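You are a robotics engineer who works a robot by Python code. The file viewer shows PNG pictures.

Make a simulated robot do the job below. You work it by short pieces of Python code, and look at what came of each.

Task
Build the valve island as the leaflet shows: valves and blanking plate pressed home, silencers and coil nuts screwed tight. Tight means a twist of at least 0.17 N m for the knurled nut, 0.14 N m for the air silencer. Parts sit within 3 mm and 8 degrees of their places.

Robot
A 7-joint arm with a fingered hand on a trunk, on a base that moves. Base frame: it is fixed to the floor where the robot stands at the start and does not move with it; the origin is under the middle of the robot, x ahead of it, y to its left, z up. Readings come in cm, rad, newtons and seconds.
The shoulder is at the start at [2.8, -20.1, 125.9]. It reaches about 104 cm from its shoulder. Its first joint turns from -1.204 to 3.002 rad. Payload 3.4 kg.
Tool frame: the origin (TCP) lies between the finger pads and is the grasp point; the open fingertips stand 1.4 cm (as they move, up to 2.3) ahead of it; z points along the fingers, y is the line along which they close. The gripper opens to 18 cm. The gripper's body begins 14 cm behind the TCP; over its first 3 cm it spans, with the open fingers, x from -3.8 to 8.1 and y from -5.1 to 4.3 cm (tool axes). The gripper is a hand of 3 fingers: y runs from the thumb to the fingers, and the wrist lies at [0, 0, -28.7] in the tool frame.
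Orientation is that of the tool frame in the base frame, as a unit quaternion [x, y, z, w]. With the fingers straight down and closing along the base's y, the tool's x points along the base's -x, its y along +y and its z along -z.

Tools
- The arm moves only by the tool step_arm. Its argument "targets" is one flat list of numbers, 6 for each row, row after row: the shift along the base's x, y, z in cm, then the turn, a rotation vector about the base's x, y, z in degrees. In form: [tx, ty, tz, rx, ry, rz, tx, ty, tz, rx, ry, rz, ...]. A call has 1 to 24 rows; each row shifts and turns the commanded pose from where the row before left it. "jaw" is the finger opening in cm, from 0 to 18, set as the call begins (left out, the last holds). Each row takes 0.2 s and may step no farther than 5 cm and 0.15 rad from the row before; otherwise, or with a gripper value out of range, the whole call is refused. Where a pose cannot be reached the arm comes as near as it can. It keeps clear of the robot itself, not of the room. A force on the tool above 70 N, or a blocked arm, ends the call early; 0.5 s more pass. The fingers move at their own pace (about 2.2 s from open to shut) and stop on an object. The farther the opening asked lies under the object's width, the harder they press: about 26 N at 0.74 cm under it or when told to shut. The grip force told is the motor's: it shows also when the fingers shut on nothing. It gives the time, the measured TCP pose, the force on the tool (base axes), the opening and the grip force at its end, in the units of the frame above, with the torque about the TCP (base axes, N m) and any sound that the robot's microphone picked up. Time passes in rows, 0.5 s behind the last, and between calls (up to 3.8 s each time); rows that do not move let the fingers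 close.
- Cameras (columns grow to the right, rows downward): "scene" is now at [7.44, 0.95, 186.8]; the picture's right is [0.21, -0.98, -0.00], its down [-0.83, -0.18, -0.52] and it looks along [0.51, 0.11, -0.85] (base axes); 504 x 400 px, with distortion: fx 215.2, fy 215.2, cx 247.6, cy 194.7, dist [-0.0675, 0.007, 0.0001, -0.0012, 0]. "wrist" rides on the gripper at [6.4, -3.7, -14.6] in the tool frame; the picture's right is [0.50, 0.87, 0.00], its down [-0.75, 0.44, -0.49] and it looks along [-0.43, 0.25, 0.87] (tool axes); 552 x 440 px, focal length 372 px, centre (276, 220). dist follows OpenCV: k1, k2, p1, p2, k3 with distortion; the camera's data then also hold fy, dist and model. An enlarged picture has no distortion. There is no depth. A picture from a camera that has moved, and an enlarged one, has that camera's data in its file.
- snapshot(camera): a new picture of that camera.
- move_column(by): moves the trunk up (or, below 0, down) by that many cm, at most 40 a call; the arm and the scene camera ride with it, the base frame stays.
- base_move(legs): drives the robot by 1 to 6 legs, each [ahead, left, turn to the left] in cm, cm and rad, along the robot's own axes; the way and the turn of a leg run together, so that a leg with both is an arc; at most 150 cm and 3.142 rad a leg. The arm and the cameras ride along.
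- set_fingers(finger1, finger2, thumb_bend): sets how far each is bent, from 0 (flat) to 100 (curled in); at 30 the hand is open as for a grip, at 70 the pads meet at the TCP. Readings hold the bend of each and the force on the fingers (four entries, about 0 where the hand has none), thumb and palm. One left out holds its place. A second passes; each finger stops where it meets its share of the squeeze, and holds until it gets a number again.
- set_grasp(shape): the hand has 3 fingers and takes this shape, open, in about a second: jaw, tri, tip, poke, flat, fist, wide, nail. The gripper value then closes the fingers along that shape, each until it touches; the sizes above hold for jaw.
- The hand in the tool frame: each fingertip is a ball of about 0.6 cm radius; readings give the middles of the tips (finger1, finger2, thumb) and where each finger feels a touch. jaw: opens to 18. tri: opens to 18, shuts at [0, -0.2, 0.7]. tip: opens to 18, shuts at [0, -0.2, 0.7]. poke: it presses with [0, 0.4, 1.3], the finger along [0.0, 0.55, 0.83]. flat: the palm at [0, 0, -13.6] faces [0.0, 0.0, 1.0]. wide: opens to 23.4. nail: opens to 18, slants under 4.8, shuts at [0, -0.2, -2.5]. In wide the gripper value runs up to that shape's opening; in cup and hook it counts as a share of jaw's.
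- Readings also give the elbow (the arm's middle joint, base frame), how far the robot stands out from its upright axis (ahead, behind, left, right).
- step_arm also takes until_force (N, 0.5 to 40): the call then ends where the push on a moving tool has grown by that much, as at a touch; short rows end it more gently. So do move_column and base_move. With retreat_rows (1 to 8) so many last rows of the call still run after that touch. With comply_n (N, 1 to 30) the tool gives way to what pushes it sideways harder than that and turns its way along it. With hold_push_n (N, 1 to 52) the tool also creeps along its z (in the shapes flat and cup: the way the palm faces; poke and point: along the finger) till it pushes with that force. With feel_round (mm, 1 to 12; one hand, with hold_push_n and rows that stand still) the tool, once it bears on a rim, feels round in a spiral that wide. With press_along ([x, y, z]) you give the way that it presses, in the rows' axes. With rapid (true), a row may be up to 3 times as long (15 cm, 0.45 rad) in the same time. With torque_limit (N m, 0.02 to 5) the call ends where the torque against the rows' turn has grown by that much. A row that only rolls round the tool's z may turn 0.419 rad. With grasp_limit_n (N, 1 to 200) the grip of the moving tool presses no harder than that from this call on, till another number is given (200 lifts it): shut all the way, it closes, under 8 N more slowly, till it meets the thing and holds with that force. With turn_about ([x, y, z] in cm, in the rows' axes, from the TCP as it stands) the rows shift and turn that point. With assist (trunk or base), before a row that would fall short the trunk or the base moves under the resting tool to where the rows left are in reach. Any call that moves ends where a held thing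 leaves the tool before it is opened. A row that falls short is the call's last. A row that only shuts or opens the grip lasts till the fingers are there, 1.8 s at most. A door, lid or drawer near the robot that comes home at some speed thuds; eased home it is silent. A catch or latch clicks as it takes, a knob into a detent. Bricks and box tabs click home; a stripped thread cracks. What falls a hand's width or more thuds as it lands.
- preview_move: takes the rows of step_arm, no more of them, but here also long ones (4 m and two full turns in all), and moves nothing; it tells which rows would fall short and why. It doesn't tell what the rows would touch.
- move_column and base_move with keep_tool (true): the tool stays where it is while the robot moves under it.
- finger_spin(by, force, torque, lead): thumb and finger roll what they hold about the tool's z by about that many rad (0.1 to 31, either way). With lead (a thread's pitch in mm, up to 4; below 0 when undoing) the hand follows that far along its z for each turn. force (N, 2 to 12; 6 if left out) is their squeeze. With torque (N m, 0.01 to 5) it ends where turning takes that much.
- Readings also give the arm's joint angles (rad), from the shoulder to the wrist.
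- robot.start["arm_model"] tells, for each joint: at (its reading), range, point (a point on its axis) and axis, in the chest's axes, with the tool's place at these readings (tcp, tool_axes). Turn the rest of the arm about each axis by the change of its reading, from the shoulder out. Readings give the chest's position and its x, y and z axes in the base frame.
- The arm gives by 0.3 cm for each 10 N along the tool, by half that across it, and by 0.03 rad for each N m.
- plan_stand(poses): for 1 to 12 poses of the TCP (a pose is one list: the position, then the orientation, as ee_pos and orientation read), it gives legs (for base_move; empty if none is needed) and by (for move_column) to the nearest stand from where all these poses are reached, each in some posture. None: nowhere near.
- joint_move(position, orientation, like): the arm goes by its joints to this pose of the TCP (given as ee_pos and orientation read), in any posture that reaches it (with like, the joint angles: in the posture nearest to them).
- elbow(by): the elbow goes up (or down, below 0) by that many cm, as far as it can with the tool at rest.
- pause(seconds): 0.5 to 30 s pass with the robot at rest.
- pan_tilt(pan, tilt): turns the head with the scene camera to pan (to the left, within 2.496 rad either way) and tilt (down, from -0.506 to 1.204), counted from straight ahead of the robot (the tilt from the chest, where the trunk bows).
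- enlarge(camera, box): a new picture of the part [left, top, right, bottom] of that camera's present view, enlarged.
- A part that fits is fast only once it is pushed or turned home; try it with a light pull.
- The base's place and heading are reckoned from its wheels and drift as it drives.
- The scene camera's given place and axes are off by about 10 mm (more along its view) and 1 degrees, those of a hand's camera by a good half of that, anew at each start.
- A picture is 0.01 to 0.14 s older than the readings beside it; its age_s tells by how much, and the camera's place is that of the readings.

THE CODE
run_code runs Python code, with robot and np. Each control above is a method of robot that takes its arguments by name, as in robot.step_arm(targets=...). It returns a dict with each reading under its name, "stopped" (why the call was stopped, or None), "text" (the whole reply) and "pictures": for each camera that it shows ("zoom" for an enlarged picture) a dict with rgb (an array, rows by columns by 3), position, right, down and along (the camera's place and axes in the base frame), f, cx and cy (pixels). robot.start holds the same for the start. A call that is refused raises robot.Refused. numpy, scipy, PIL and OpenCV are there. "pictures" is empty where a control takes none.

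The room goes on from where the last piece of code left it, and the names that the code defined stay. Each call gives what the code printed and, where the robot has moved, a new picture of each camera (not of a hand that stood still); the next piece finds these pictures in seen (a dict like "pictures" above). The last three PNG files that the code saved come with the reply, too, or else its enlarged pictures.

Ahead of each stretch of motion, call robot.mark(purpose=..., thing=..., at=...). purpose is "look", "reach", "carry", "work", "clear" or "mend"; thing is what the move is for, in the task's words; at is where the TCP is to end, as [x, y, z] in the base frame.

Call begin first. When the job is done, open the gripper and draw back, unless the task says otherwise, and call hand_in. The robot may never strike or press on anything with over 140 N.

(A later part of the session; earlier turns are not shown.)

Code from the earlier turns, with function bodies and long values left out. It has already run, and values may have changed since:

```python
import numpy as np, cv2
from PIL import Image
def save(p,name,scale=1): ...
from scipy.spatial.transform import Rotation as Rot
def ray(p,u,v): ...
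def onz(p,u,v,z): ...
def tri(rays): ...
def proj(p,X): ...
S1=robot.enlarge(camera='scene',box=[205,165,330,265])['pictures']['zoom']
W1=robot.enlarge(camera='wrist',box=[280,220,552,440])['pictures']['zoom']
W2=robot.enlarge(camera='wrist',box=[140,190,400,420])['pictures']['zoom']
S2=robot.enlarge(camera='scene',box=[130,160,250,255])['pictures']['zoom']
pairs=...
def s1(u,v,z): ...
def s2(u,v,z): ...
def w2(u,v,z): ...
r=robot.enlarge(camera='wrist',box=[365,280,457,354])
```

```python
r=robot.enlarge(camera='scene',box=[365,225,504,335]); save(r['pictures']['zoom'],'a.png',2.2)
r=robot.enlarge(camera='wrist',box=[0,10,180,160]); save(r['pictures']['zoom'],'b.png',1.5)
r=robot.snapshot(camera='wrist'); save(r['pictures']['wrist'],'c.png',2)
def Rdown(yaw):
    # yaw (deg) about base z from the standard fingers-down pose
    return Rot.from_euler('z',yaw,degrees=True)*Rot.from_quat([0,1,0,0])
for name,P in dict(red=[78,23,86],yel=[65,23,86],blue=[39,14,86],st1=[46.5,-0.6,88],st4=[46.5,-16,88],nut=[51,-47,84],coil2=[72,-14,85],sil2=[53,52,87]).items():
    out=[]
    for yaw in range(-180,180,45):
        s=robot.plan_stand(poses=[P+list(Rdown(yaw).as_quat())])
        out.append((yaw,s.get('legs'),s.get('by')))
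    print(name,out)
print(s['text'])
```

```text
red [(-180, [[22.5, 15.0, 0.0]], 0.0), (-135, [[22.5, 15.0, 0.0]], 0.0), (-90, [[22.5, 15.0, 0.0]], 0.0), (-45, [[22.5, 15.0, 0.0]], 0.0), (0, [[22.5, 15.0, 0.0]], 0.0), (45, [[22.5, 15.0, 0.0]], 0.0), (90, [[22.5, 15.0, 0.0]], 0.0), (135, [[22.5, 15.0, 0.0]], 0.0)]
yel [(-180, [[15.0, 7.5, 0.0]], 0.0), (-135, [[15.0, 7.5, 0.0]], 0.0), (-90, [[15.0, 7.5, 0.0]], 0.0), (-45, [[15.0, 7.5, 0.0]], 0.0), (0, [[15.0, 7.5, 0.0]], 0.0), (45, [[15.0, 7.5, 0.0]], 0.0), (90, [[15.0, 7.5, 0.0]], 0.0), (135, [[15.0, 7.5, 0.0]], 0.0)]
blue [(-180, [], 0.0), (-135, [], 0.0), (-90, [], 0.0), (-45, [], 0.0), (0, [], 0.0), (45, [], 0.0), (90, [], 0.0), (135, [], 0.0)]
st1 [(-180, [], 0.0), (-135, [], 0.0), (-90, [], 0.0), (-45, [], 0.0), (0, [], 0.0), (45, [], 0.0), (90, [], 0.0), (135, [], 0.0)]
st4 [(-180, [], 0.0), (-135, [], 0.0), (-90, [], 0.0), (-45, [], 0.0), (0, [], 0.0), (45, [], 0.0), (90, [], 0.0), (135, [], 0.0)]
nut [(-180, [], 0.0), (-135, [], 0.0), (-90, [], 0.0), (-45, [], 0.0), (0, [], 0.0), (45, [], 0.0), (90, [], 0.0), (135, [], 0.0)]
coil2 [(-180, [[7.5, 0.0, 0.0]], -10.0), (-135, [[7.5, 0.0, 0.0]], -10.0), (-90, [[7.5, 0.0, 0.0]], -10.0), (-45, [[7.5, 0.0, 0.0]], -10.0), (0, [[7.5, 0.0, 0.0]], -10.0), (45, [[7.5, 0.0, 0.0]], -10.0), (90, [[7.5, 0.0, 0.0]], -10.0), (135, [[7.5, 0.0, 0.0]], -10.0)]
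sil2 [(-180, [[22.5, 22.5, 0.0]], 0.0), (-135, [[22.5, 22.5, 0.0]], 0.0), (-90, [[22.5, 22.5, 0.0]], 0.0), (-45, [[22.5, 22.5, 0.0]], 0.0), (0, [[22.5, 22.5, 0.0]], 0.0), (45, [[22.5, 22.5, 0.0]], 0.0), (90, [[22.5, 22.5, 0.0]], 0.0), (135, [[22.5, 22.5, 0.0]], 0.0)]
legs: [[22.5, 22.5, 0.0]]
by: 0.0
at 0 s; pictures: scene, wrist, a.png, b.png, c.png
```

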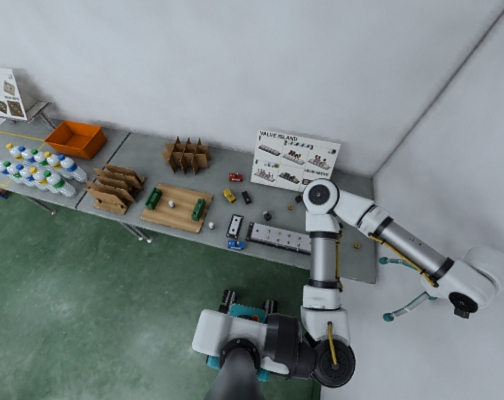

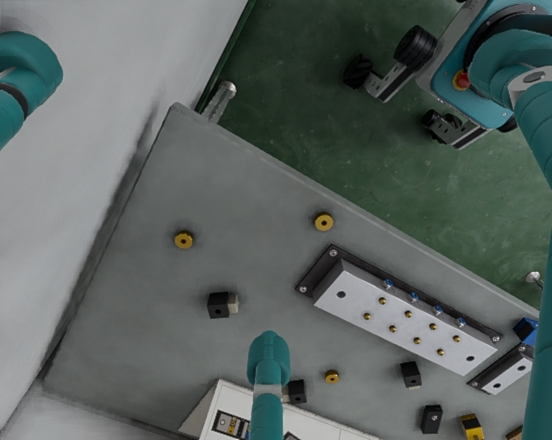

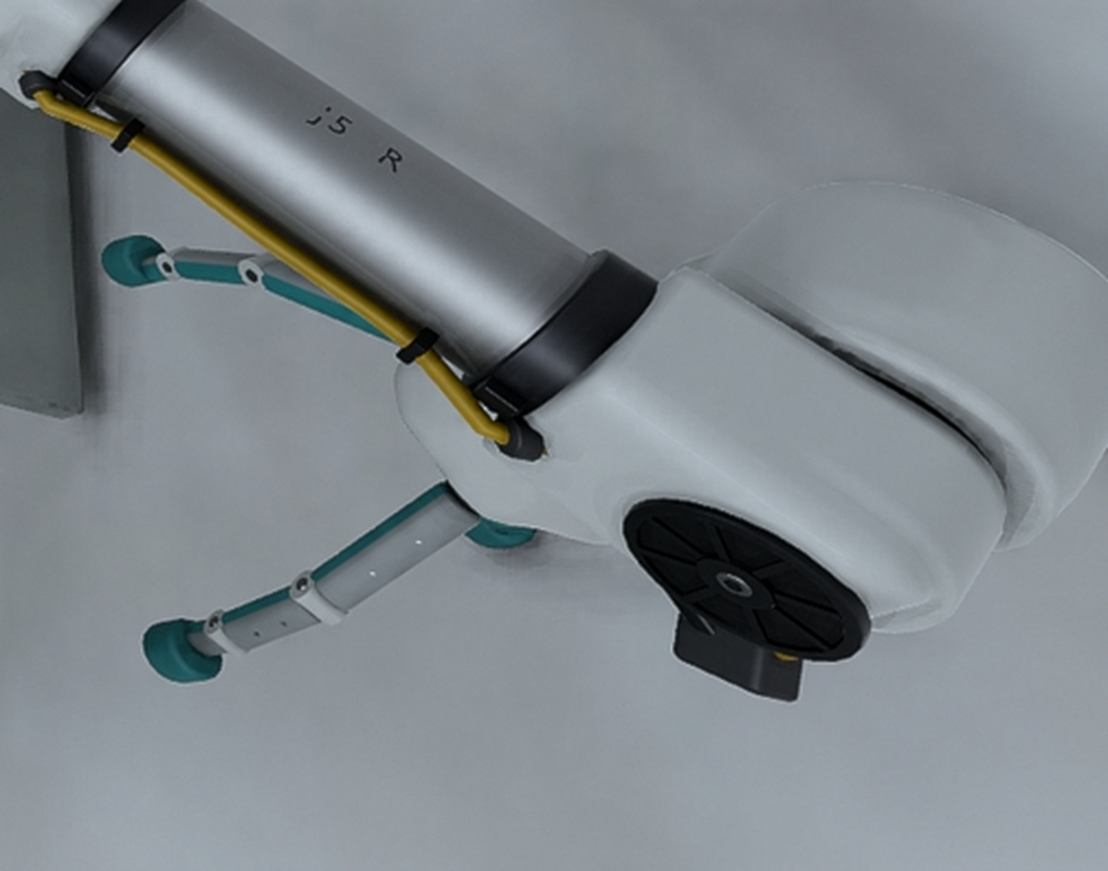

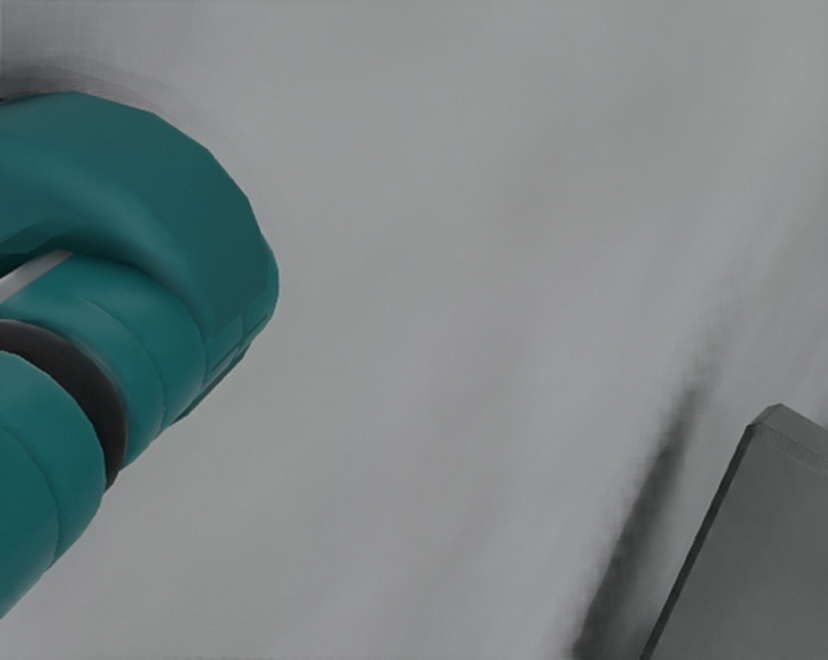

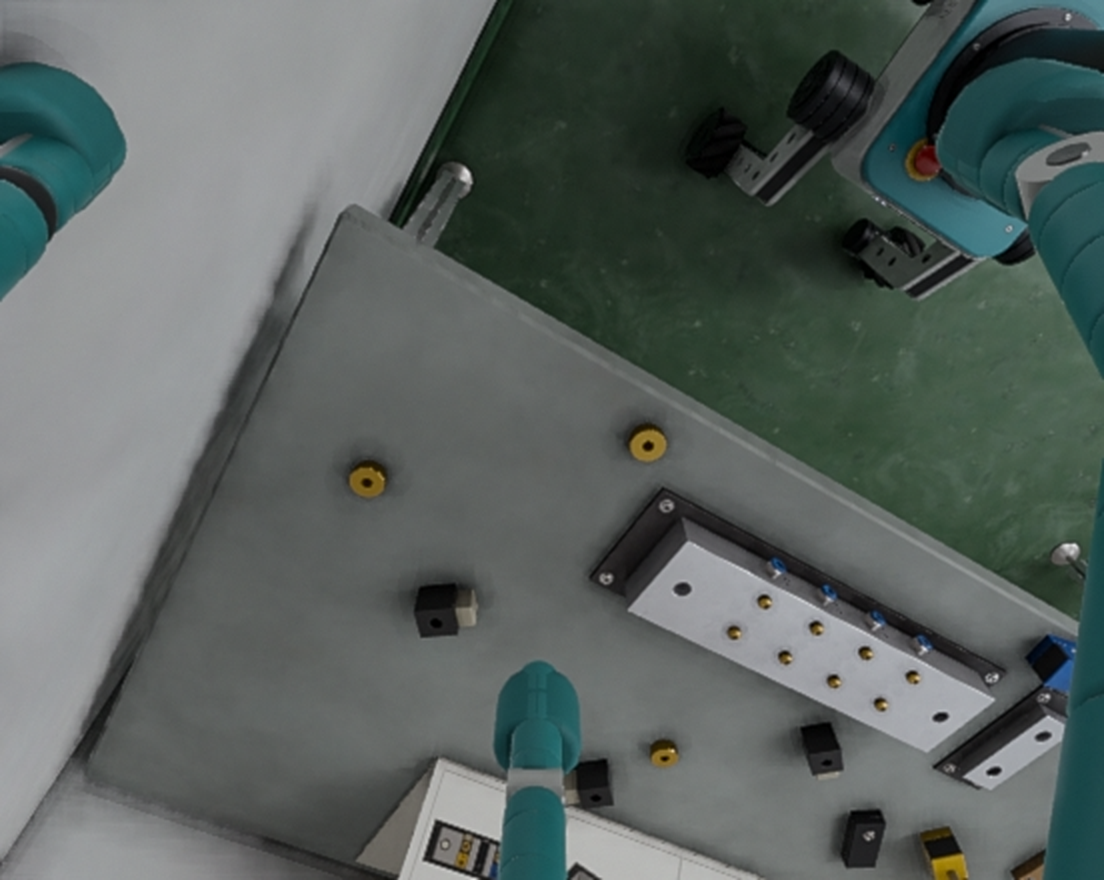

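```python
Ps=dict(red=[78,23,85],yel=[65,23,85],blue=[39,14,85],st1=[46.5,-0.6,88],st4=[46.5,-16,100],nut=[51,-47,84],nut2=[37.7,-30.6,84],coil2=[72,-14,85],sil2=[53,52,87],coil3=[59,-37,85],hr=[46.5,-21.5,88],bluehi=[39,14,100])
s=robot.plan_stand(poses=[P+list(Rdown(0).as_quat()) for P in Ps.values()]); print(s['text'])
W0=robot.start['pictures']['wrist']
print('table corners',onz(W0,177,104,82.8),onz(W0,44,380,82.8),onz(W0,535,312,82.8))
print('leg',onz(W0,228,88,0), 'wall base',onz(W0,250,0,0),onz(W0,197,105,0))
print('wheels',onz(W0,350,75,5),onz(W0,425,120,5),onz(W0,440,88,30))
S0=robot.start['pictures']['scene']
print('leaflet top',onz(S0,258,130,105),onz(S0,341,143,105),'leg',onz(S0,148,240,0))
r=robot.enlarge(camera='wrist',box=[205,385,297,440]); save(r['pictures']['zoom'],'a.png',2)
r=robot.enlarge(camera='scene',box=[180,270,320,400]); save(r['pictures']['zoom'],'b.png',2)
```

```text
legs: [[15.0, 22.5, 0.0]]
by: 0.0
table corners [ 32.931 -55.915  82.8  ] [ 94.823 -58.06   82.8  ] [34.762 11.274 82.8  ]
leg [ 45.342 -52.651   0.   ] wall base [ 19.123 -58.221   0.   ] [ 55.678 -59.396   0.   ]
wheels [ 21.329 -20.638   5.   ] [20.364  9.696  5.   ] [11.563 -4.402 30.   ]
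leaflet top [ 98.28   14.877 105.   ] [ 98.136 -30.161 105.   ] leg [ 52.53  104.655   0.   ]
at 0 s; pictures: scene, wrist, a.png, b.png
```

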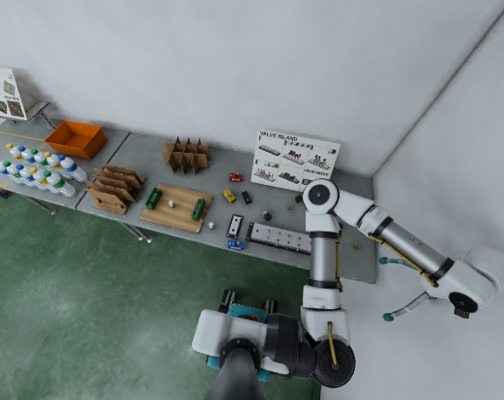

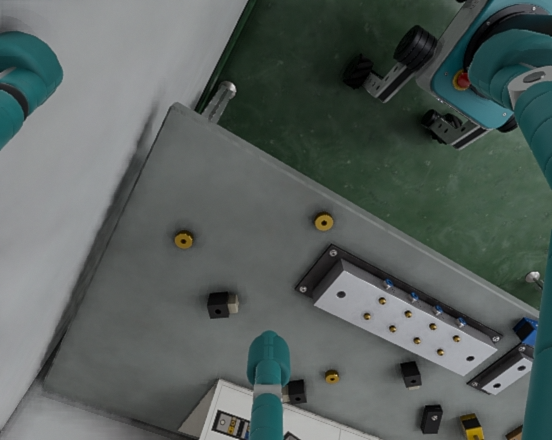

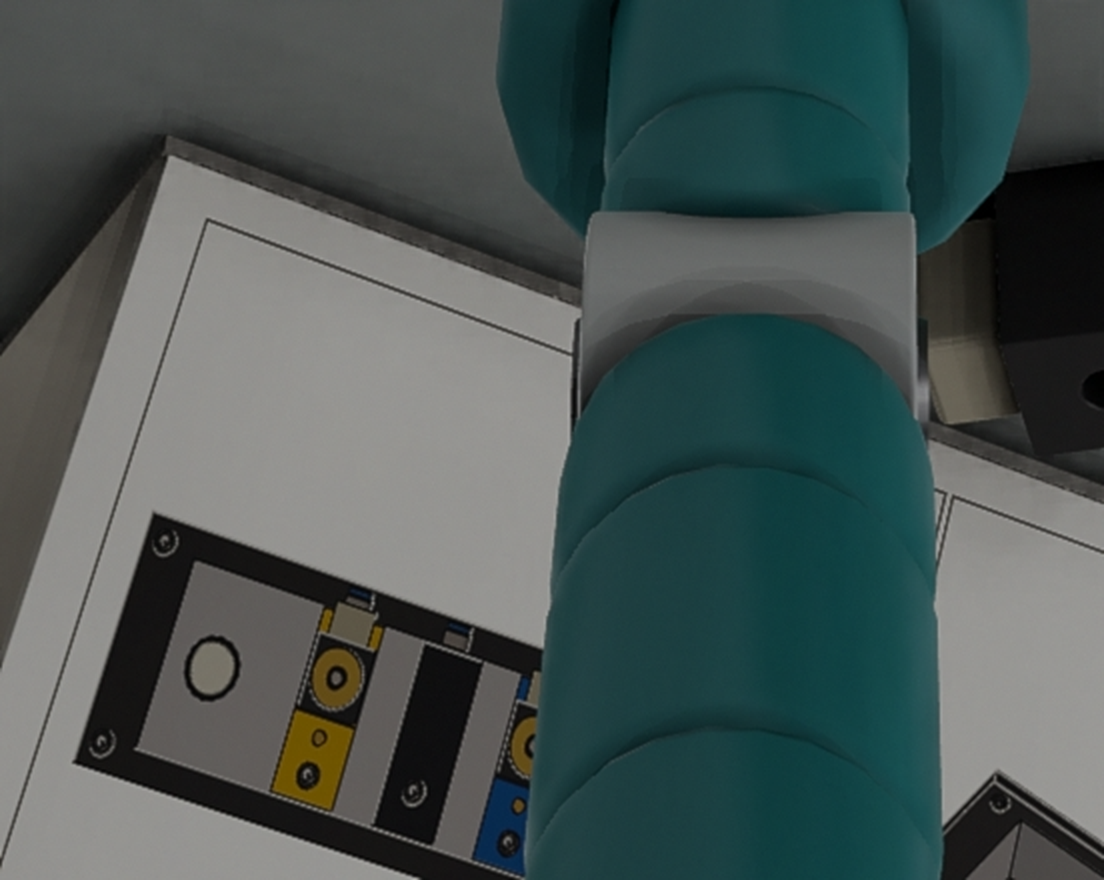

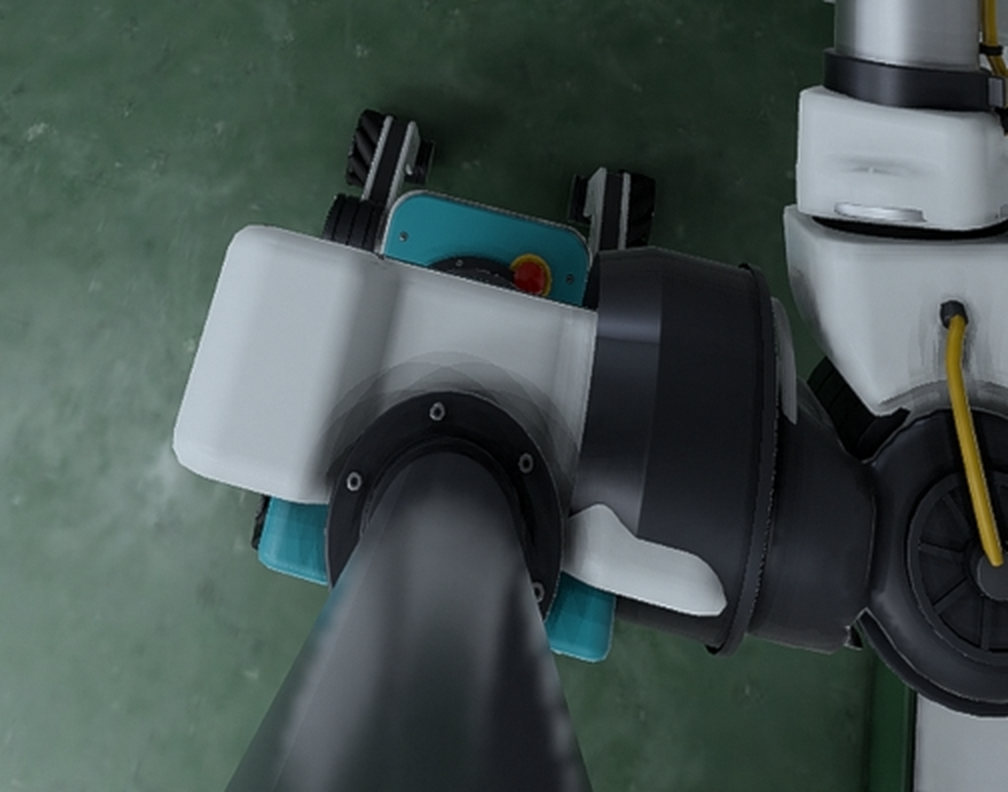

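```python
AM=robot.start['arm_model']
def fk(q,chest_p,chest_ax):
    Rm=np.eye(3); t=np.zeros(3); pts=[]
    for i in range(7):
        a=np.array(AM['axis'][i]); p=np.array(AM['point'][i])
        pts.append(Rm@p+t)
        Ri=Rot.from_rotvec(a/np.linalg.norm(a)*(q[i]-AM['at'][i])).as_matrix()
        t=Rm@(p-Ri@p)+t; Rm=Rm@Ri
    C=np.array(chest_ax).T
    tcp=C@(Rm@np.array(AM['tcp'])+t)+chest_p
    Rt=C@Rm@np.array(AM['tool_axes']).T
    return tcp,Rt,[C@p+chest_p for p in pts]
st=robot.start
print(fk(st['joint angles'],np.array(st['chest position']),st['chest axes'])[:2])
off=np.array([15,22.5,0])
def prev(seq,P0,y0=0):
    rows=[];P=np.array(P0,float);y=y0
    for p,yy in seq:
        p=np.array(p,float); rows+=list(p-P)+[0,0,yy-y]; P=p;y=yy
    return robot.preview_move(targets=rows)
P0=np.array(st['ee_pos'])+off
for yaw in (-90,0,90,180):
    r=prev([([60,5,104],yaw/2),([78,23,95],yaw),([78,23,85],yaw),([78,23,97],yaw),([46.5,-0.6,97],yaw-100),([46.5,-0.6,88],yaw-100)],P0)
    print(yaw,r['text'])
print(r.keys())
```

```text
(array([ 23.844, -46.179, 116.68 ]), array([[-1.   ,  0.   , -0.   ],
       [ 0.   ,  1.   , -0.003],
       [ 0.   , -0.003, -1.   ]]))
-90 would fall short: row 1, 2, 3, 4, 5, 6 (row 1: joint 2, 3 at its end (1 is at the shoulder); short by 10.5 cm and 0.209 rad; another posture of the arm reaches the last pose; with assist the robot looks for a place from which the rows are in reach)
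fingertips at the last pose, as now bent (base frame): [[38.7, -29.2, 87.5], [22.3, -26.3, 87.4], [33.0, -13.6, 87.4]]
0 would fall short: row 1, 2, 3, 4, 5, 6 (row 1: joint 2, 3 at its end (1 is at the shoulder); short by 10.5 cm and 0.0 rad; another posture of the arm reaches the last pose; with assist the robot looks for a place from which the rows are in reach)
fingertips at the last pose, as now bent (base frame): [[37.5, -15.7, 87.5], [34.6, -32.1, 87.4], [21.9, -21.4, 87.4]]
90 would fall short: row 1, 2, 3, 4, 5, 6 (row 1: joint 2, 3 at its end (1 is at the shoulder); short by 10.6 cm and 0.209 rad; another posture of the arm reaches the last pose; with assist the robot looks for a place from which the rows are in reach)
fingertips at the last pose, as now bent (base frame): [[24.0, -16.9, 87.5], [40.3, -19.8, 87.4], [29.7, -32.5, 87.4]]
180 would fall short: row 1, 2, 3, 4, 5, 6 (row 1: joint 2, 3 at its end (1 is at the shoulder); short by 11.0 cm and 0.454 rad; another posture of the arm reaches the last pose; with assist the robot looks for a place from which the rows are in reach)
fingertips at the last pose, as now bent (base frame): [[25.2, -30.4, 87.5], [28.1, -14.0, 87.4], [40.8, -24.7, 87.4]]
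dict_keys(['stopped', 'text', 'would fall short', 'fingertips at the last pose, as now bent (base frame)', 'pictures'])
at 0 s; pictures: scene, wrist
```

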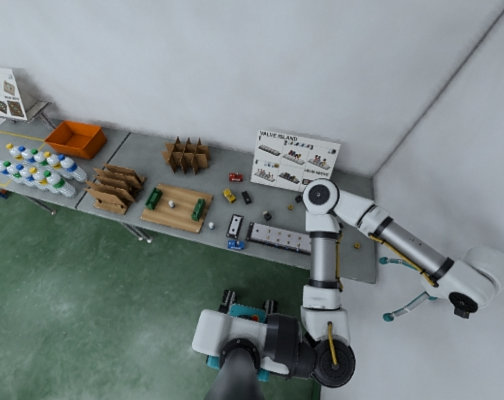

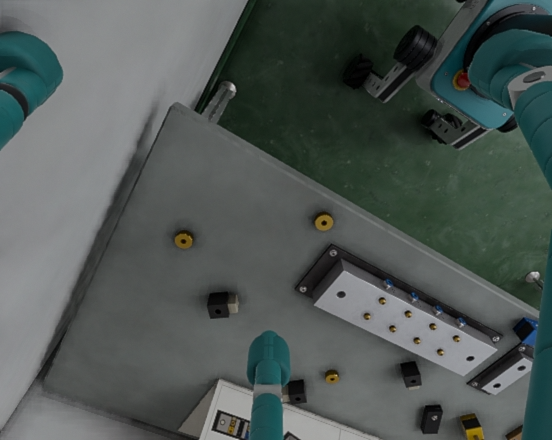

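```python
from scipy.optimize import least_squares
LO=np.array(AM['range'])[:,0]; HI=np.array(AM['range'])[:,1]
def ik(P,R,cp,ca,q0,w=0.0,qref=None):
    Rm=R.as_matrix()
    def f(q):
        t,Rt,_=fk(q,cp,ca)
        e=np.r_[(t-P)/10,Rot.from_matrix(Rt@Rm.T).as_rotvec()*3]
        return np.r_[e,w*(q-(qref if qref is not None else q0))]
    s=least_squares(f,np.clip(q0,LO+1e-3,HI-1e-3),bounds=(LO,HI),max_nfev=80)
    return s.x,np.linalg.norm(s.fun[:6])
cp=np.array(st['chest position'])+off; ca=st['chest axes']
rng=np.random.default_rng(0)
for name in ['red','st1','blue','nut','nut2','sil2']:
    P=np.array(Ps[name],float); sols=[]
    for k in range(25):
        q,e=ik(P,Rdown(0),cp,ca,rng.uniform(LO,HI))
        if e<1e-3:
            pts=fk(q,cp,ca)[2]; sols.append((q,pts[3],np.min(np.minimum(q-LO,HI-q)[:6])))
    sols.sort(key=lambda s:-s[2])
    print(name)
    for s in sols[:7]: print('  ',np.round(s[0],2),np.round(s[1],0),round(s[2],2))
```

```text
red
   [ 1.29  0.28 -1.45  1.42  1.27 -1.57 -0.44] [ 54.  -5. 115.] 0.44
   [ 1.71  0.17 -2.21  1.03 -1.12  1.12  2.29] [ 56.  -1. 128.] 0.36
   [ 1.17  0.24 -1.26  1.41  1.13 -1.69 -0.49] [ 53.  -4. 111.] 0.32
   [ 1.09  0.2  -1.13  1.4   1.01 -1.77 -0.54] [ 52.  -2. 108.] 0.23
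   [ 1.05  0.15 -0.81  1.07 -2.38  1.8   2.18] [ 52.  -1. 108.] 0.21
   [ 1.78  0.12 -2.39  1.05 -0.94  1.03  2.24] [ 56.   0. 131.] 0.18
st1
   [-0.82  2.27  0.37  2.29 -1.6   0.84  2.73] [ 39. -26. 141.] 0.22
   [ 1.7   1.22 -1.97  2.29 -1.75  1.32  2.66] [ 34. -33. 126.] 0.22
   [ 1.43  1.25 -1.67  2.3  -1.79  1.41  2.64] [ 33. -33. 123.] 0.22
   [-1.06  2.04  0.71  2.29 -1.69  1.12  2.7 ] [ 36. -31. 133.] 0.09
   [ 0.34  0.97 -0.37  2.31 -2.01  1.94  2.43] [ 27. -29. 105.] 0.07
   [-0.72  2.55  0.15  2.29 -1.48  0.53  2.71] [ 42. -19. 147.] 0.02
   [-0.72  2.56  0.13  2.29 -1.47  0.51  2.71] [ 42. -18. 148.] 0.0
blue
   [ 1.72  0.58 -2.12  2.4  -1.87  1.18 -2.86] [ 51. -16. 128.] 0.12
   [ 0.68  0.69 -1.04  2.42 -2.14  1.96  3.  ] [ 38. -20. 102.] 0.05
   [ 0.68  0.69 -1.04  2.42 -2.14  1.96  3.  ] [ 38. -20. 102.] 0.05
   [ 0.68  0.69 -1.04  2.42 -2.14  1.96  3.  ] [ 38. -20. 102.] 0.05
   [ 0.62  0.67 -0.97  2.43 -2.17  2.01  2.96] [ 37. -19. 100.] 0.0
nut
   [-0.06  1.68 -0.48  1.21 -1.24  1.09  1.11] [ 21. -36. 128.] 0.89
   [ 0.77  1.65 -1.15  1.61  1.61 -1.16 -1.61] [ 19. -36. 127.] 0.85
   [ 0.47  1.62 -0.9   1.2  -1.35  1.16  1.13] [ 20. -36. 126.] 0.84
   [-0.2   1.72 -0.42  1.21 -1.16  1.04  1.09] [ 22. -36. 130.] 0.84
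   [ 0.62  1.61 -1.04  1.2  -1.36  1.17  1.13] [ 20. -36. 126.] 0.83
   [ 1.02  1.64 -1.38  1.61  1.6  -1.18 -1.6 ] [ 18. -36. 126.] 0.83
   [ 1.2   1.61 -1.58  1.2  -1.4   1.2   1.13] [ 19. -36. 125.] 0.81
nut2
   [ 0.57  1.99 -1.29  1.97 -1.46  0.8   1.56] [ 12. -34. 137.] 0.55
   [ 1.72  0.1   2.02  1.97 -1.5  -1.1   2.65] [ 56.  -4. 129.] 0.51
   [ 1.69  0.09  2.    1.97 -1.48 -1.14  2.66] [ 56.  -4. 128.] 0.49
   [ 1.54  0.03  1.89  1.97 -1.39 -1.3   2.68] [ 56.  -2. 123.] 0.43
   [ 1.5   0.01  1.86  1.97 -1.36 -1.35  2.69] [ 56.  -1. 121.] 0.42
   [ 1.22 -0.05  1.64  1.98 -1.19 -1.64  2.79] [ 54.   1. 111.] 0.35
   [-0.83  0.89  0.92  1.98 -1.98  1.69  1.42] [  2. -29. 110.] 0.32
sil2
   [ 1.39 -0.25 -1.68  1.58  1.37 -1.52  0.28] [ 53.  15. 118.] 0.15
   [ 1.24 -0.25 -1.56  1.58  1.22 -1.67  0.24] [ 52.  15. 113.] 0.15
   [ 1.41 -0.25 -1.69  1.58  1.39 -1.5   0.28] [ 53.  15. 119.] 0.15
   [ 1.08 -0.28 -1.43  1.56  1.05 -1.82  0.16] [ 49.  16. 108.] 0.12
   [ 1.23 -0.28 -1.41  1.19 -2.    1.68  3.  ] [ 52.  16. 113.] 0.12
   [ 1.84 -0.38 -2.02  1.58  1.83 -1.04  0.27] [ 52.  19. 133.] 0.02
   [ 1.78 -0.38 -2.1   1.19 -1.16  1.1   3.  ] [ 52.  19. 131.] 0.02
at 0 s; pictures: none, as the robot has not moved
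```

```python
import time
cp0=np.array(st['chest position']); ca0=np.array(st['chest axes'])
def margin(P,cp,ca):
    q0=np.array([1.4,0.8,-1.7,1.8,-1.6,1.3,0.0])
    def f(q):
        t,Rt,pts=fk(np.r_[q,0],cp,ca)
        m=np.minimum(q-LO[:6],HI[:6]-q)
        return np.r_[(t-P),(Rt[:,2]-[0,0,-1])*30,0.05*np.exp(-m*3),0.002*(pts[3][2]-cp[2])]
    s=least_squares(f,q0[:6],bounds=(LO[:6],HI[:6]),max_nfev=40)
    q=s.x; e=np.linalg.norm(s.fun[:6])
    m=np.minimum(q-LO[:6],HI[:6]-q); m[3]=min(HI[3]-q[3],q[3]-0.5)
    return (m.min() if e<0.1 else -e),q
T=dict(red=[78,23,85],blue=[39,14,85],bluehi=[39,14,95],st1=[46.5,-0.6,98],nut=[51,-47,84],sil2=[53,52,87],coil2=[72,-14,85])
t0=time.time()
for bx,by,h in [(15,22.5,0),(12,25,0),(10,25,0),(10,28,0),(12,28,0),(10,20,0.25),(8,22,0.25),(6,24,0.25),(4,22,0.4)]:
    Rz=Rot.from_euler('z',h).as_matrix()
    cp=Rz@cp0+[bx,by,0]; ca=(Rz@ca0.T).T
    print(bx,by,h,{k:round(margin(np.array(v,float),cp,ca)[0],2) for k,v in T.items()})
print(time.time()-t0)
```

```text
15 22.5 0 {'red': np.float64(0.51), 'blue': np.float64(0.11), 'bluehi': np.float64(0.04), 'st1': np.float64(0.18), 'nut': np.float64(0.7), 'sil2': np.float64(0.11), 'coil2': np.float64(0.71)}
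12 25 0 {'red': np.float64(0.39), 'blue': np.float64(0.16), 'bluehi': np.float64(0.09), 'st1': np.float64(0.28), 'nut': np.float64(0.52), 'sil2': np.float64(0.17), 'coil2': np.float64(0.68)}
10 25 0 {'red': np.float64(0.26), 'blue': np.float64(0.21), 'bluehi': np.float64(0.15), 'st1': np.float64(0.34), 'nut': np.float64(0.45), 'sil2': np.float64(0.17), 'coil2': np.float64(0.59)}
10 28 0 {'red': np.float64(0.31), 'blue': np.float64(0.19), 'bluehi': np.float64(0.12), 'st1': np.float64(0.36), 'nut': np.float64(0.3), 'sil2': np.float64(0.24), 'coil2': np.float64(0.53)}
12 28 0 {'red': np.float64(0.43), 'blue': np.float64(0.14), 'bluehi': np.float64(0.07), 'st1': np.float64(0.3), 'nut': np.float64(0.37), 'sil2': np.float64(0.25), 'coil2': np.float64(0.63)}
10 20 0.25 {'red': np.float64(0.48), 'blue': np.float64(0.13), 'bluehi': np.float64(0.07), 'st1': np.float64(0.18), 'nut': np.float64(0.72), 'sil2': np.float64(0.31), 'coil2': np.float64(0.74)}
8 22 0.25 {'red': np.float64(0.41), 'blue': np.float64(0.16), 'bluehi': np.float64(0.09), 'st1': np.float64(0.25), 'nut': np.float64(0.62), 'sil2': np.float64(0.37), 'coil2': np.float64(0.74)}
6 24 0.25 {'red': np.float64(0.33), 'blue': np.float64(0.19), 'bluehi': np.float64(0.12), 'st1': np.float64(0.32), 'nut': np.float64(0.48), 'sil2': np.float64(0.42), 'coil2': np.float64(0.62)}
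4 22 0.4 {'red': np.float64(0.36), 'blue': np.float64(0.17), 'bluehi': np.float64(0.11), 'st1': np.float64(0.29), 'nut': np.float64(0.53), 'sil2': np.float64(0.55), 'coil2': np.float64(0.66)}
8.94489860534668
at 0 s; pictures: none, as the robot has not moved
```

```python
LOG=[]
def show(r,keys=('time','ee_pos','orientation','wrist_force','moment','finger_gap','grasp_force','fingertips','finger forces','joint angles')):
    global last
    last=r; LOG.append(r)
    print(r['text'])
robot.mark(purpose='reach',thing='blanking plate',at=[41,-17,116.4])
r=robot.base_move(legs=[[10.4,23.1,0.2]]); show(r)
```

```text
time: 2.5
ee_pos: [40.74, -17.7, 116.45]
orientation: [-0.094, 0.996, 0.001, -0.002]
wrist_force: [0.2, -1.2, 0.5]
moment: [0.0, 0.03, -0.03]
finger_gap: 17.96
grasp_force: 0.1
shape: jaw
bend: [30.0, 30.0, 30.0]
finger forces: [0.0, 0.0, 0.1, 0.0, 0.0, 0.0]
fingertips: [[8.28, 4.79, 0.68], [-8.32, 4.69, 0.66], [0.01, -9.61, 0.67]]
joint angles: [1.829, -0.223, 1.031, 2.386, 0.977, 1.782, -0.719]
elbow: [49.59, 17.17, 136.18]
trunk travel left (down, up): [-36.5, 17.7]
robot x, y, heading: [8.04, 23.74, 0.194]
stands out: [48.3, 26.9, 26.7, 57.1]
chest position: [9.4, 23.22, 125.91]
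chest axes: [[0.9812, 0.1905, -0.0309], [-0.1905, 0.9817, 0.0032], [0.0309, 0.0027, 0.9995]]
head pan, tilt: [0.211, 1.021]
at 2 s; pictures: scene, wrist
```

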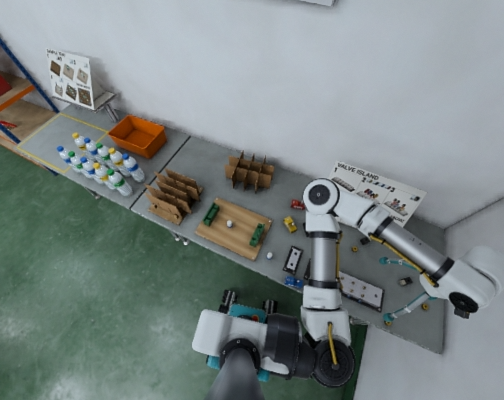

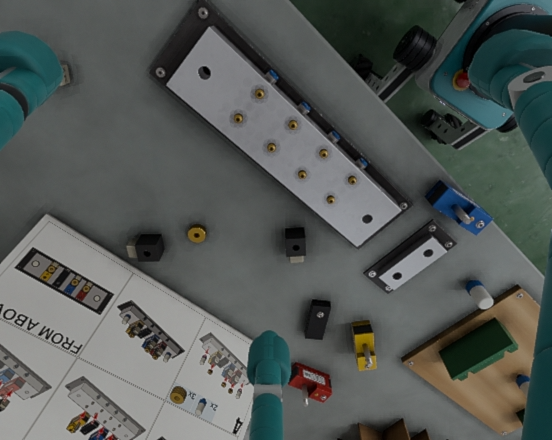

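```python
V={}
def grab(name,k=4):
    tiles=[];rows=[]
    w=552/k;h=440/k
    first=None
    for j in range(k):
        row=[]
        for i in range(k):
            z=robot.enlarge(camera='wrist',box=[i*w,j*h,(i+1)*w,(j+1)*h])['pictures']['zoom']
            if first is None: first=z
            tiles.append((z['f'],z['cx']+i*552,z['cy']+j*440))
            row.append(z['rgb'])
        rows.append(np.hstack(row))
    p=dict(first); p['rgb']=np.vstack(rows)
    t=np.array(tiles); p['f'],p['cx'],p['cy']=t.mean(0); p['spread']=t.std(0)
    p['P']=np.array(last['ee_pos'],float); p['Q']=np.array(last['orientation'],float); p['tips']=np.array(last['fingertips']); p['k']=k
    V[name]=p
    return p
p=grab('v1'); print({a:b for a,b in p.items() if a!='rgb'})
def crop(p,box,name,scale=1,grid=0,gam=1.0):
    l,t,r_,b=[int(x) for x in box]
    a=p['rgb']; 
    im=Image.fromarray(a).crop((l,t,r_,b))
    if gam!=1: im=Image.fromarray((255*(np.asarray(im)/255.)**gam).astype(np.uint8))
    if scale!=1: im=im.resize((int(im.width*scale),int(im.height*scale)),Image.BICUBIC)
    im.save(name)
crop(p,[500,0,1800,1100],'a.png')
crop(p,[1000,700,2208,1760],'b.png')
r=robot.enlarge(camera='wrist',box=[10,235,125,325]); im=Image.fromarray(r['pictures']['zoom']['rgb']).resize((1104,880),Image.BICUBIC).rotate(215,Image.BICUBIC); im.save('c.png')
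```

```text
{'position': array([ 35.27, -22.57, 130.97]), 'right': array([-0.655,  0.756,  0.003]), 'down': array([0.659, 0.569, 0.492]), 'along': array([ 0.37 ,  0.324, -0.871]), 'f': np.float64(1487.2000000000005), 'cx': np.float64(1104.0), 'cy': np.float64(880.0), 'age_s': 0.017, 'spread': array([0., 0., 0.]), 'P': array([ 40.74, -17.7 , 116.45]), 'Q': array([-0.094,  0.996,  0.001, -0.002]), 'tips': array([[ 8.28,  4.79,  0.68],
       [-8.32,  4.69,  0.66],
       [ 0.01, -9.61,  0.67]]), 'k': 4}
at 2 s; pictures: a.png, b.png, c.png
```

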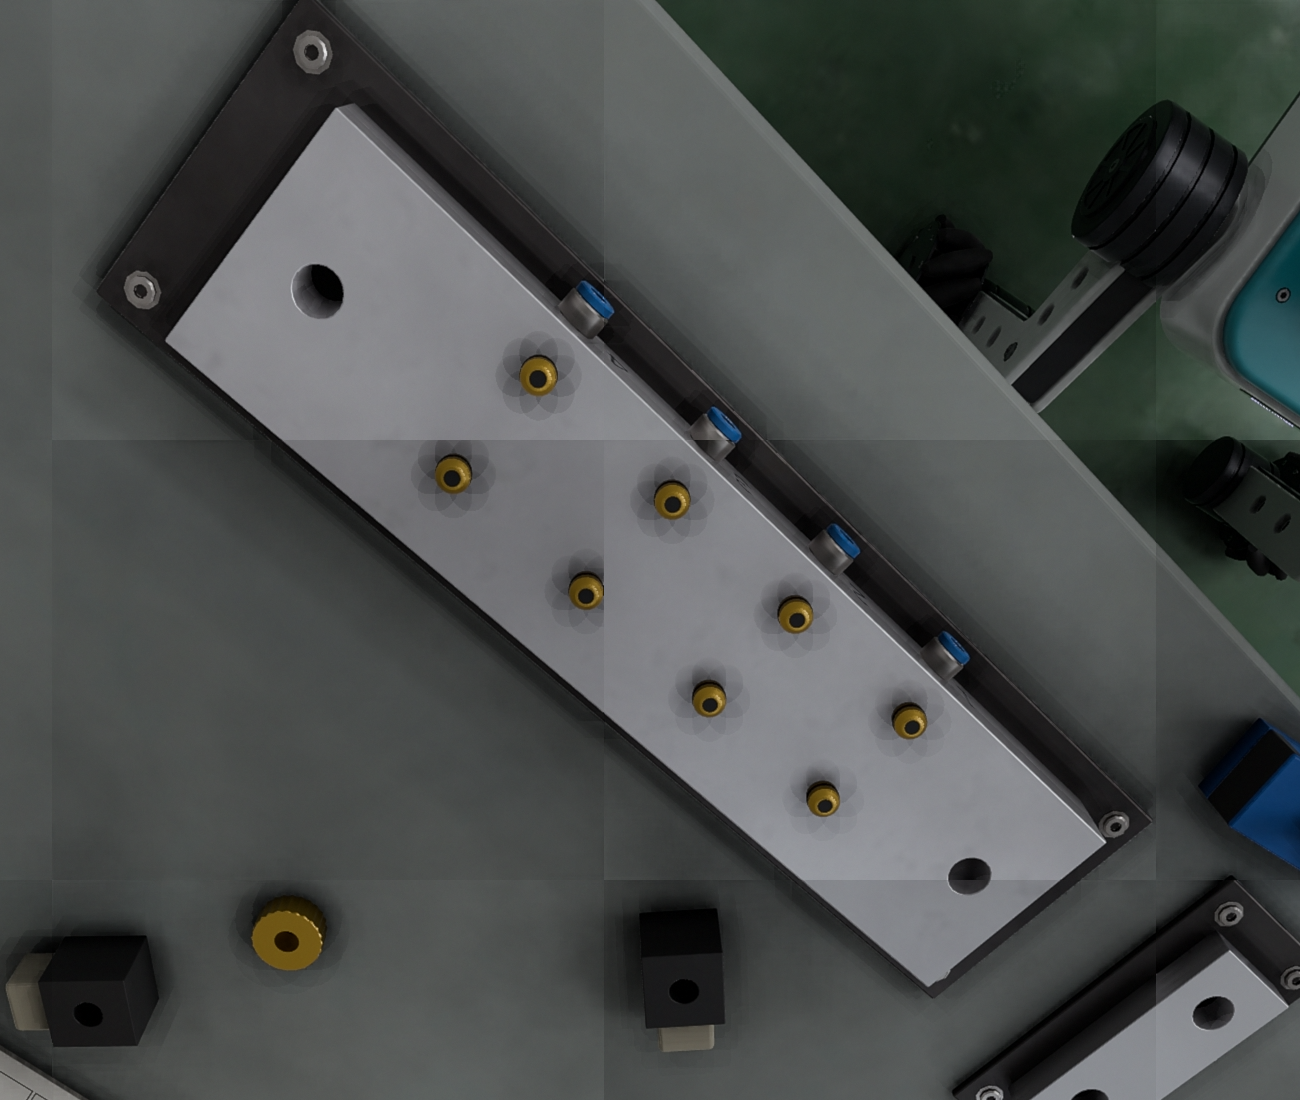

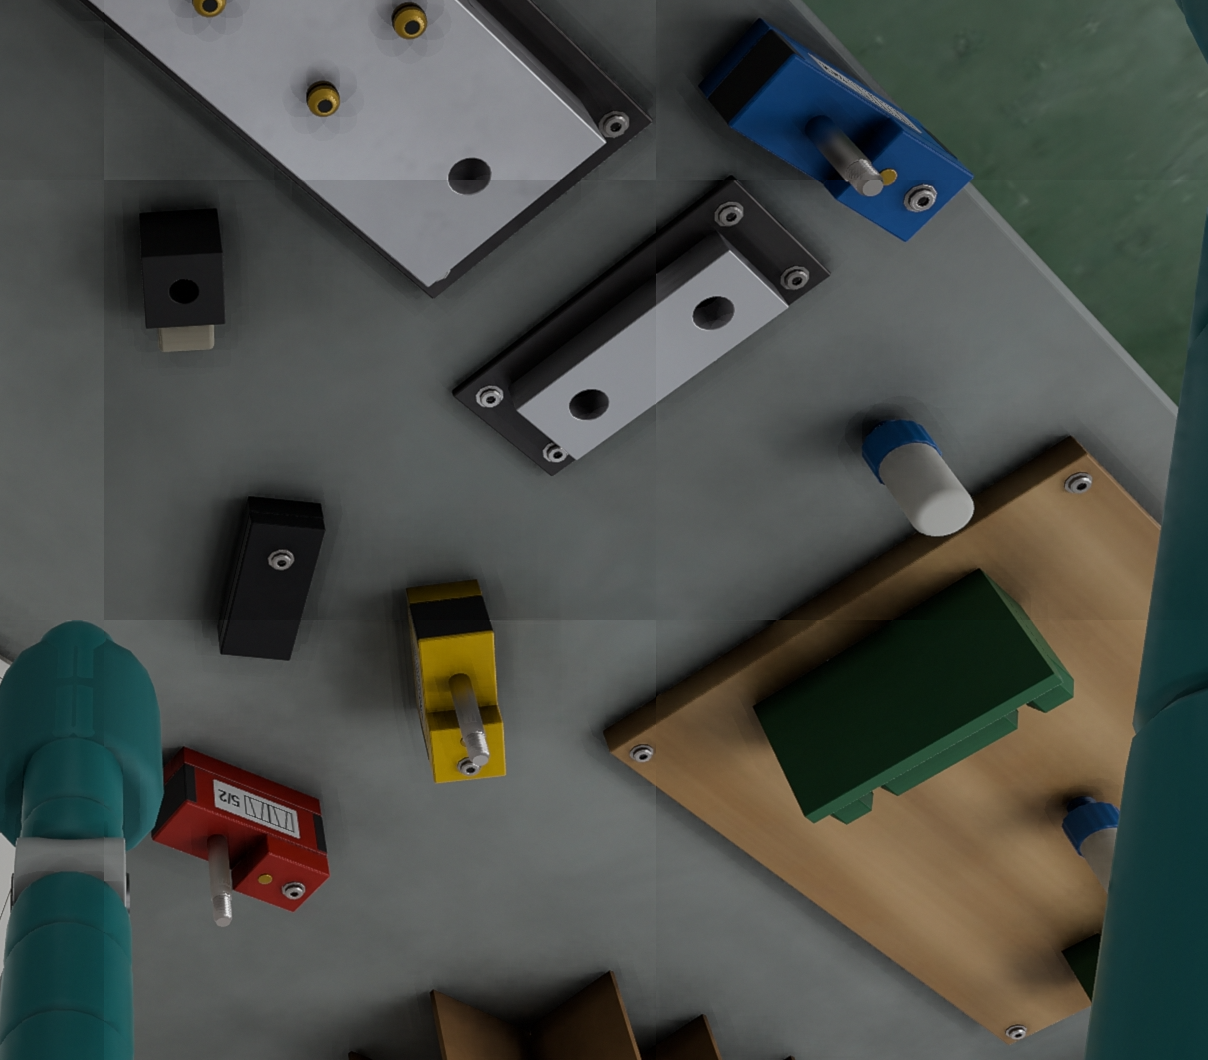

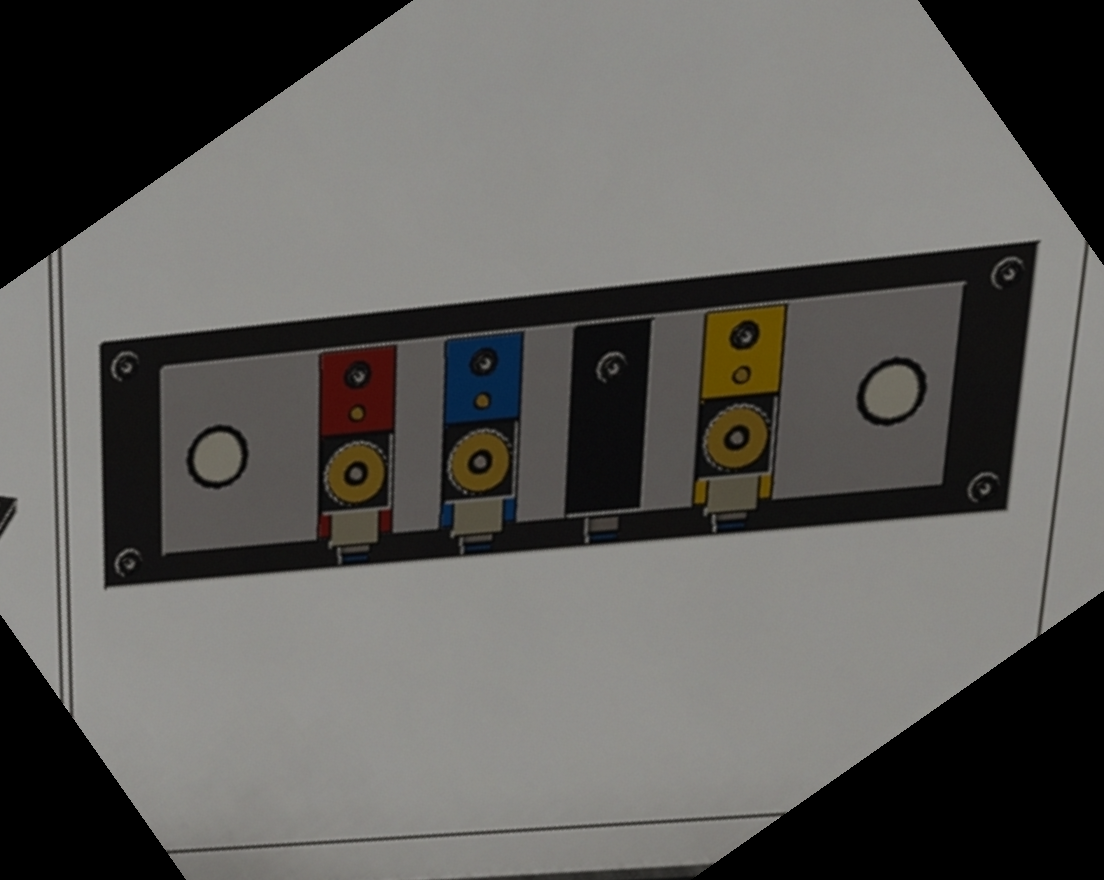

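```python
def chest(): return np.array(last['chest position']),np.array(last['chest axes'])
cp,ca=chest()
def like(P,yaw,q0=(1.5,0.8,-1.8,1.8,-1.6,1.2,1.0)):
    q,e=ik(np.array(P,float),Rdown(yaw),cp,ca,np.array(q0),w=0.003)
    return q,e,fk(q,cp,ca)[2][3]
for P,y in [([56,2,110],40),([66,14,85],34),([46.5,-10.7,88],180),([46.5,-10.7,88],0)]:
    print(P,y,like(P,y))
q,e,el=like([56,2,110],40)
robot.mark(purpose='reach',thing='blanking plate',at=[56,2,110])
try:
    r=robot.joint_move(position=[56,2,110],orientation=list(Rdown(40).as_quat()),like=[float(x) for x in q]); show(r)
except robot.Refused as ex: print('refused',ex)
```

```text
[56, 2, 110] 40 (array([ 1.927,  1.214, -1.628,  1.893, -1.381,  1.771,  1.759]), np.float64(4.030209575191698e-06), array([ 36.774, -27.079, 131.044]))
[66, 14, 85] 34 (array([ 1.542,  0.801, -1.806,  1.521, -1.598,  1.293,  1.897]), np.float64(4.089410417908441e-06), array([ 48.042, -15.241, 123.525]))
[46.5, -10.7, 88] 180 (array([ 1.485,  1.686, -1.731,  2.115, -1.703,  1.331, -0.936]), np.float64(1.192508708984039e-05), array([ 20.834, -33.886, 125.567]))
[46.5, -10.7, 88] 0 (array([ 1.515,  1.687, -1.758,  2.114, -1.705,  1.335,  2.205]), np.float64(7.456375135926288e-06), array([ 20.804, -33.889, 125.443]))
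refused it found no way there; nothing moved
at 2 s; pictures: scene, wrist
```

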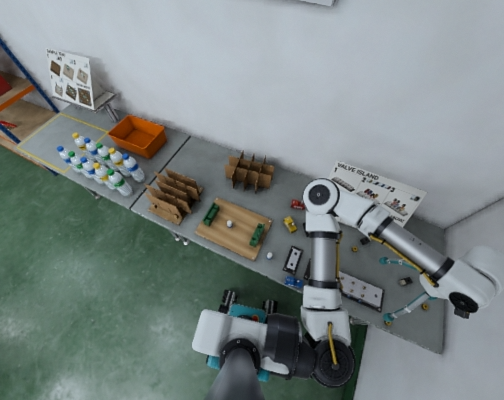

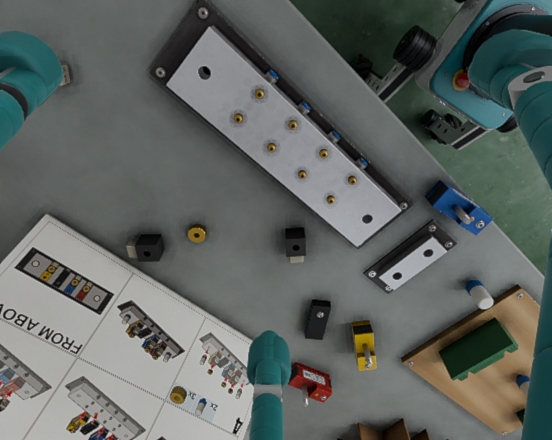

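```python
q_now=np.array(last['joint angles']); P_now=np.array(last['ee_pos'])
def pathdev(q1,P1):
    dev=0;zmin=1e9; a=P_now;b=np.array(P1,float)
    for s in np.linspace(0,1,21):
        t,Rt,pts=fk(q_now+(q1-q_now)*s,cp,ca)
        u=np.clip((t-a)@(b-a)/((b-a)@(b-a)),0,1); dev=max(dev,np.linalg.norm(t-a-u*(b-a))); zmin=min(zmin,t[2])
    return dev,zmin
res=[]
for P in ([56,2,110],[64,12,100],[66,14,112],[70,10,105],[50,-20,100],[50,-35,105]):
    for yaw in (40,120,210):
        for k in range(14):
            q,e=ik(np.array(P,float),Rdown(yaw),cp,ca,rng.uniform(LO,HI))
            if e<1e-3:
                d,z=pathdev(q,P); res.append((d,z,P,yaw,q))
res.sort(key=lambda x:x[0])
for d,z,P,yaw,q in res[:45]: print(round(d),round(z),P,yaw,np.round(q,2))
```

```text
1 100 [50, -20, 100] 40 [ 1.67 -0.22  1.54  2.29  1.49  1.56 -1.  ]
1 100 [50, -20, 100] 120 [ 1.6  -0.22  1.48  2.29  1.51  1.64 -2.4 ]
1 100 [50, -20, 100] 120 [ 1.73 -0.22  1.58  2.29  1.46  1.5  -2.39]
1 100 [50, -20, 100] 120 [ 1.8  -0.22  1.64  2.29  1.43  1.42 -2.38]
2 105 [50, -35, 105] 40 [ 1.69  0.18  1.41  1.93  1.44  1.67 -1.05]
2 105 [50, -35, 105] 210 [1.69 0.18 1.42 1.93 1.44 1.67 2.26]
2 105 [50, -35, 105] 210 [1.46 0.23 1.28 1.93 1.59 1.92 2.25]
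5 108 [56, 2, 110] 40 [ 2.7  -0.4   2.4   2.22  0.75  0.96 -0.04]
5 100 [50, -20, 100] 210 [ 2.33 -0.05  2.01  2.27  1.13  0.86  2.49]
5 108 [56, 2, 110] 120 [ 2.71 -0.39  2.42  2.22  0.74  0.95 -1.42]
5 108 [56, 2, 110] 120 [ 2.72 -0.38  2.42  2.22  0.73  0.94 -1.41]
5 100 [50, -20, 100] 120 [ 2.34 -0.04  2.01  2.27  1.12  0.85 -2.21]
6 108 [56, 2, 110] 210 [ 2.73 -0.37  2.43  2.22  0.71  0.93 -2.97]
6 108 [56, 2, 110] 210 [ 2.74 -0.34  2.45  2.21  0.69  0.91 -2.94]
7 104 [70, 10, 105] 120 [ 2.38 -0.4   2.45  1.78  0.87  1.05 -1.18]
8 106 [56, 2, 110] 40 [ 2.82 -0.19  2.56  2.18  0.47  0.82  0.22]
8 103 [70, 10, 105] 120 [ 2.44 -0.3   2.56  1.76  0.73  0.97 -1.09]
10 105 [50, -35, 105] 40 [ 2.69  0.4   1.96  1.81  0.42  0.83 -0.43]
12 105 [50, -35, 105] 40 [ 2.78  0.46  2.    1.78  0.24  0.8  -0.28]
14 104 [50, -35, 105] 210 [ 2.95  0.58  2.08  1.71 -0.1   0.82 -2.98]
19 99 [50, -20, 100] 120 [ 2.96  0.54  2.32  2.04 -0.35  0.59 -0.97]
26 105 [50, -35, 105] 120 [-0.75  1.28  1.25  1.54 -1.81  2.   -0.67]
27 105 [50, -35, 105] 120 [-0.85  1.29  1.31  1.53 -1.78  1.97 -0.66]
31 100 [50, -20, 100] 210 [-1.12  1.35  1.3   1.9  -1.61  1.74 -1.78]
36 100 [50, -20, 100] 210 [ 1.66 -0.19  1.55  1.9  -1.63 -1.58 -0.47]
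37 100 [50, -20, 100] 210 [ 1.56 -0.18  1.46  1.9  -1.57 -1.68 -0.48]
37 100 [50, -20, 100] 40 [ 1.55 -0.18  1.45  1.9  -1.56 -1.69  2.49]
38 105 [70, 10, 105] 40 [-1.14  2.32  1.15  1.43 -1.29  1.49  1.6 ]
38 110 [56, 2, 110] 210 [-0.54  2.06  0.65  1.91 -1.18  1.47 -1.3 ]
39 110 [56, 2, 110] 40 [-0.52  2.07  0.62  1.91 -1.16  1.45  1.65]
39 100 [50, -20, 100] 40 [ 1.4  -0.16  1.3   1.9  -1.46 -1.86  2.5 ]
39 110 [56, 2, 110] 40 [ 1.37  1.14 -0.94  1.89 -1.53  2.    1.79]
39 110 [56, 2, 110] 40 [ 1.38  1.15 -0.94  1.89 -1.52  2.    1.79]
39 110 [56, 2, 110] 210 [ 1.38  1.15 -0.95  1.89 -1.52  2.   -1.18]
39 100 [64, 12, 100] 210 [-1.09  2.3   0.99  1.67 -1.29  1.32 -1.2 ]
40 112 [66, 14, 112] 120 [-0.95  2.39  1.05  1.51 -1.14  1.51  0.3 ]
40 110 [56, 2, 110] 120 [-0.44  2.12  0.51  1.91 -1.12  1.39  0.23]
40 100 [64, 12, 100] 120 [-1.02  2.33  0.88  1.67 -1.23  1.26  0.35]
41 110 [56, 2, 110] 210 [-0.4   2.16  0.43  1.91 -1.08  1.35 -1.36]
41 110 [56, 2, 110] 120 [-0.38  2.18  0.4   1.92 -1.06  1.32  0.19]
42 110 [56, 2, 110] 40 [-0.35  2.21  0.35  1.92 -1.03  1.29  1.57]
43 100 [50, -20, 100] 40 [ 0.78  1.87 -0.87  1.91 -1.39  1.41  1.16]
43 100 [50, -20, 100] 40 [ 0.99  1.83 -1.02  1.9  -1.45  1.48  1.18]
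43 100 [50, -20, 100] 210 [ 0.64  1.91 -0.79  1.91 -1.35  1.34 -1.82]
43 105 [50, -35, 105] 120 [ 1.62  0.22  1.38  1.53 -1.58 -1.75  1.06]
at 2 s; pictures: none, as the robot has not moved
```

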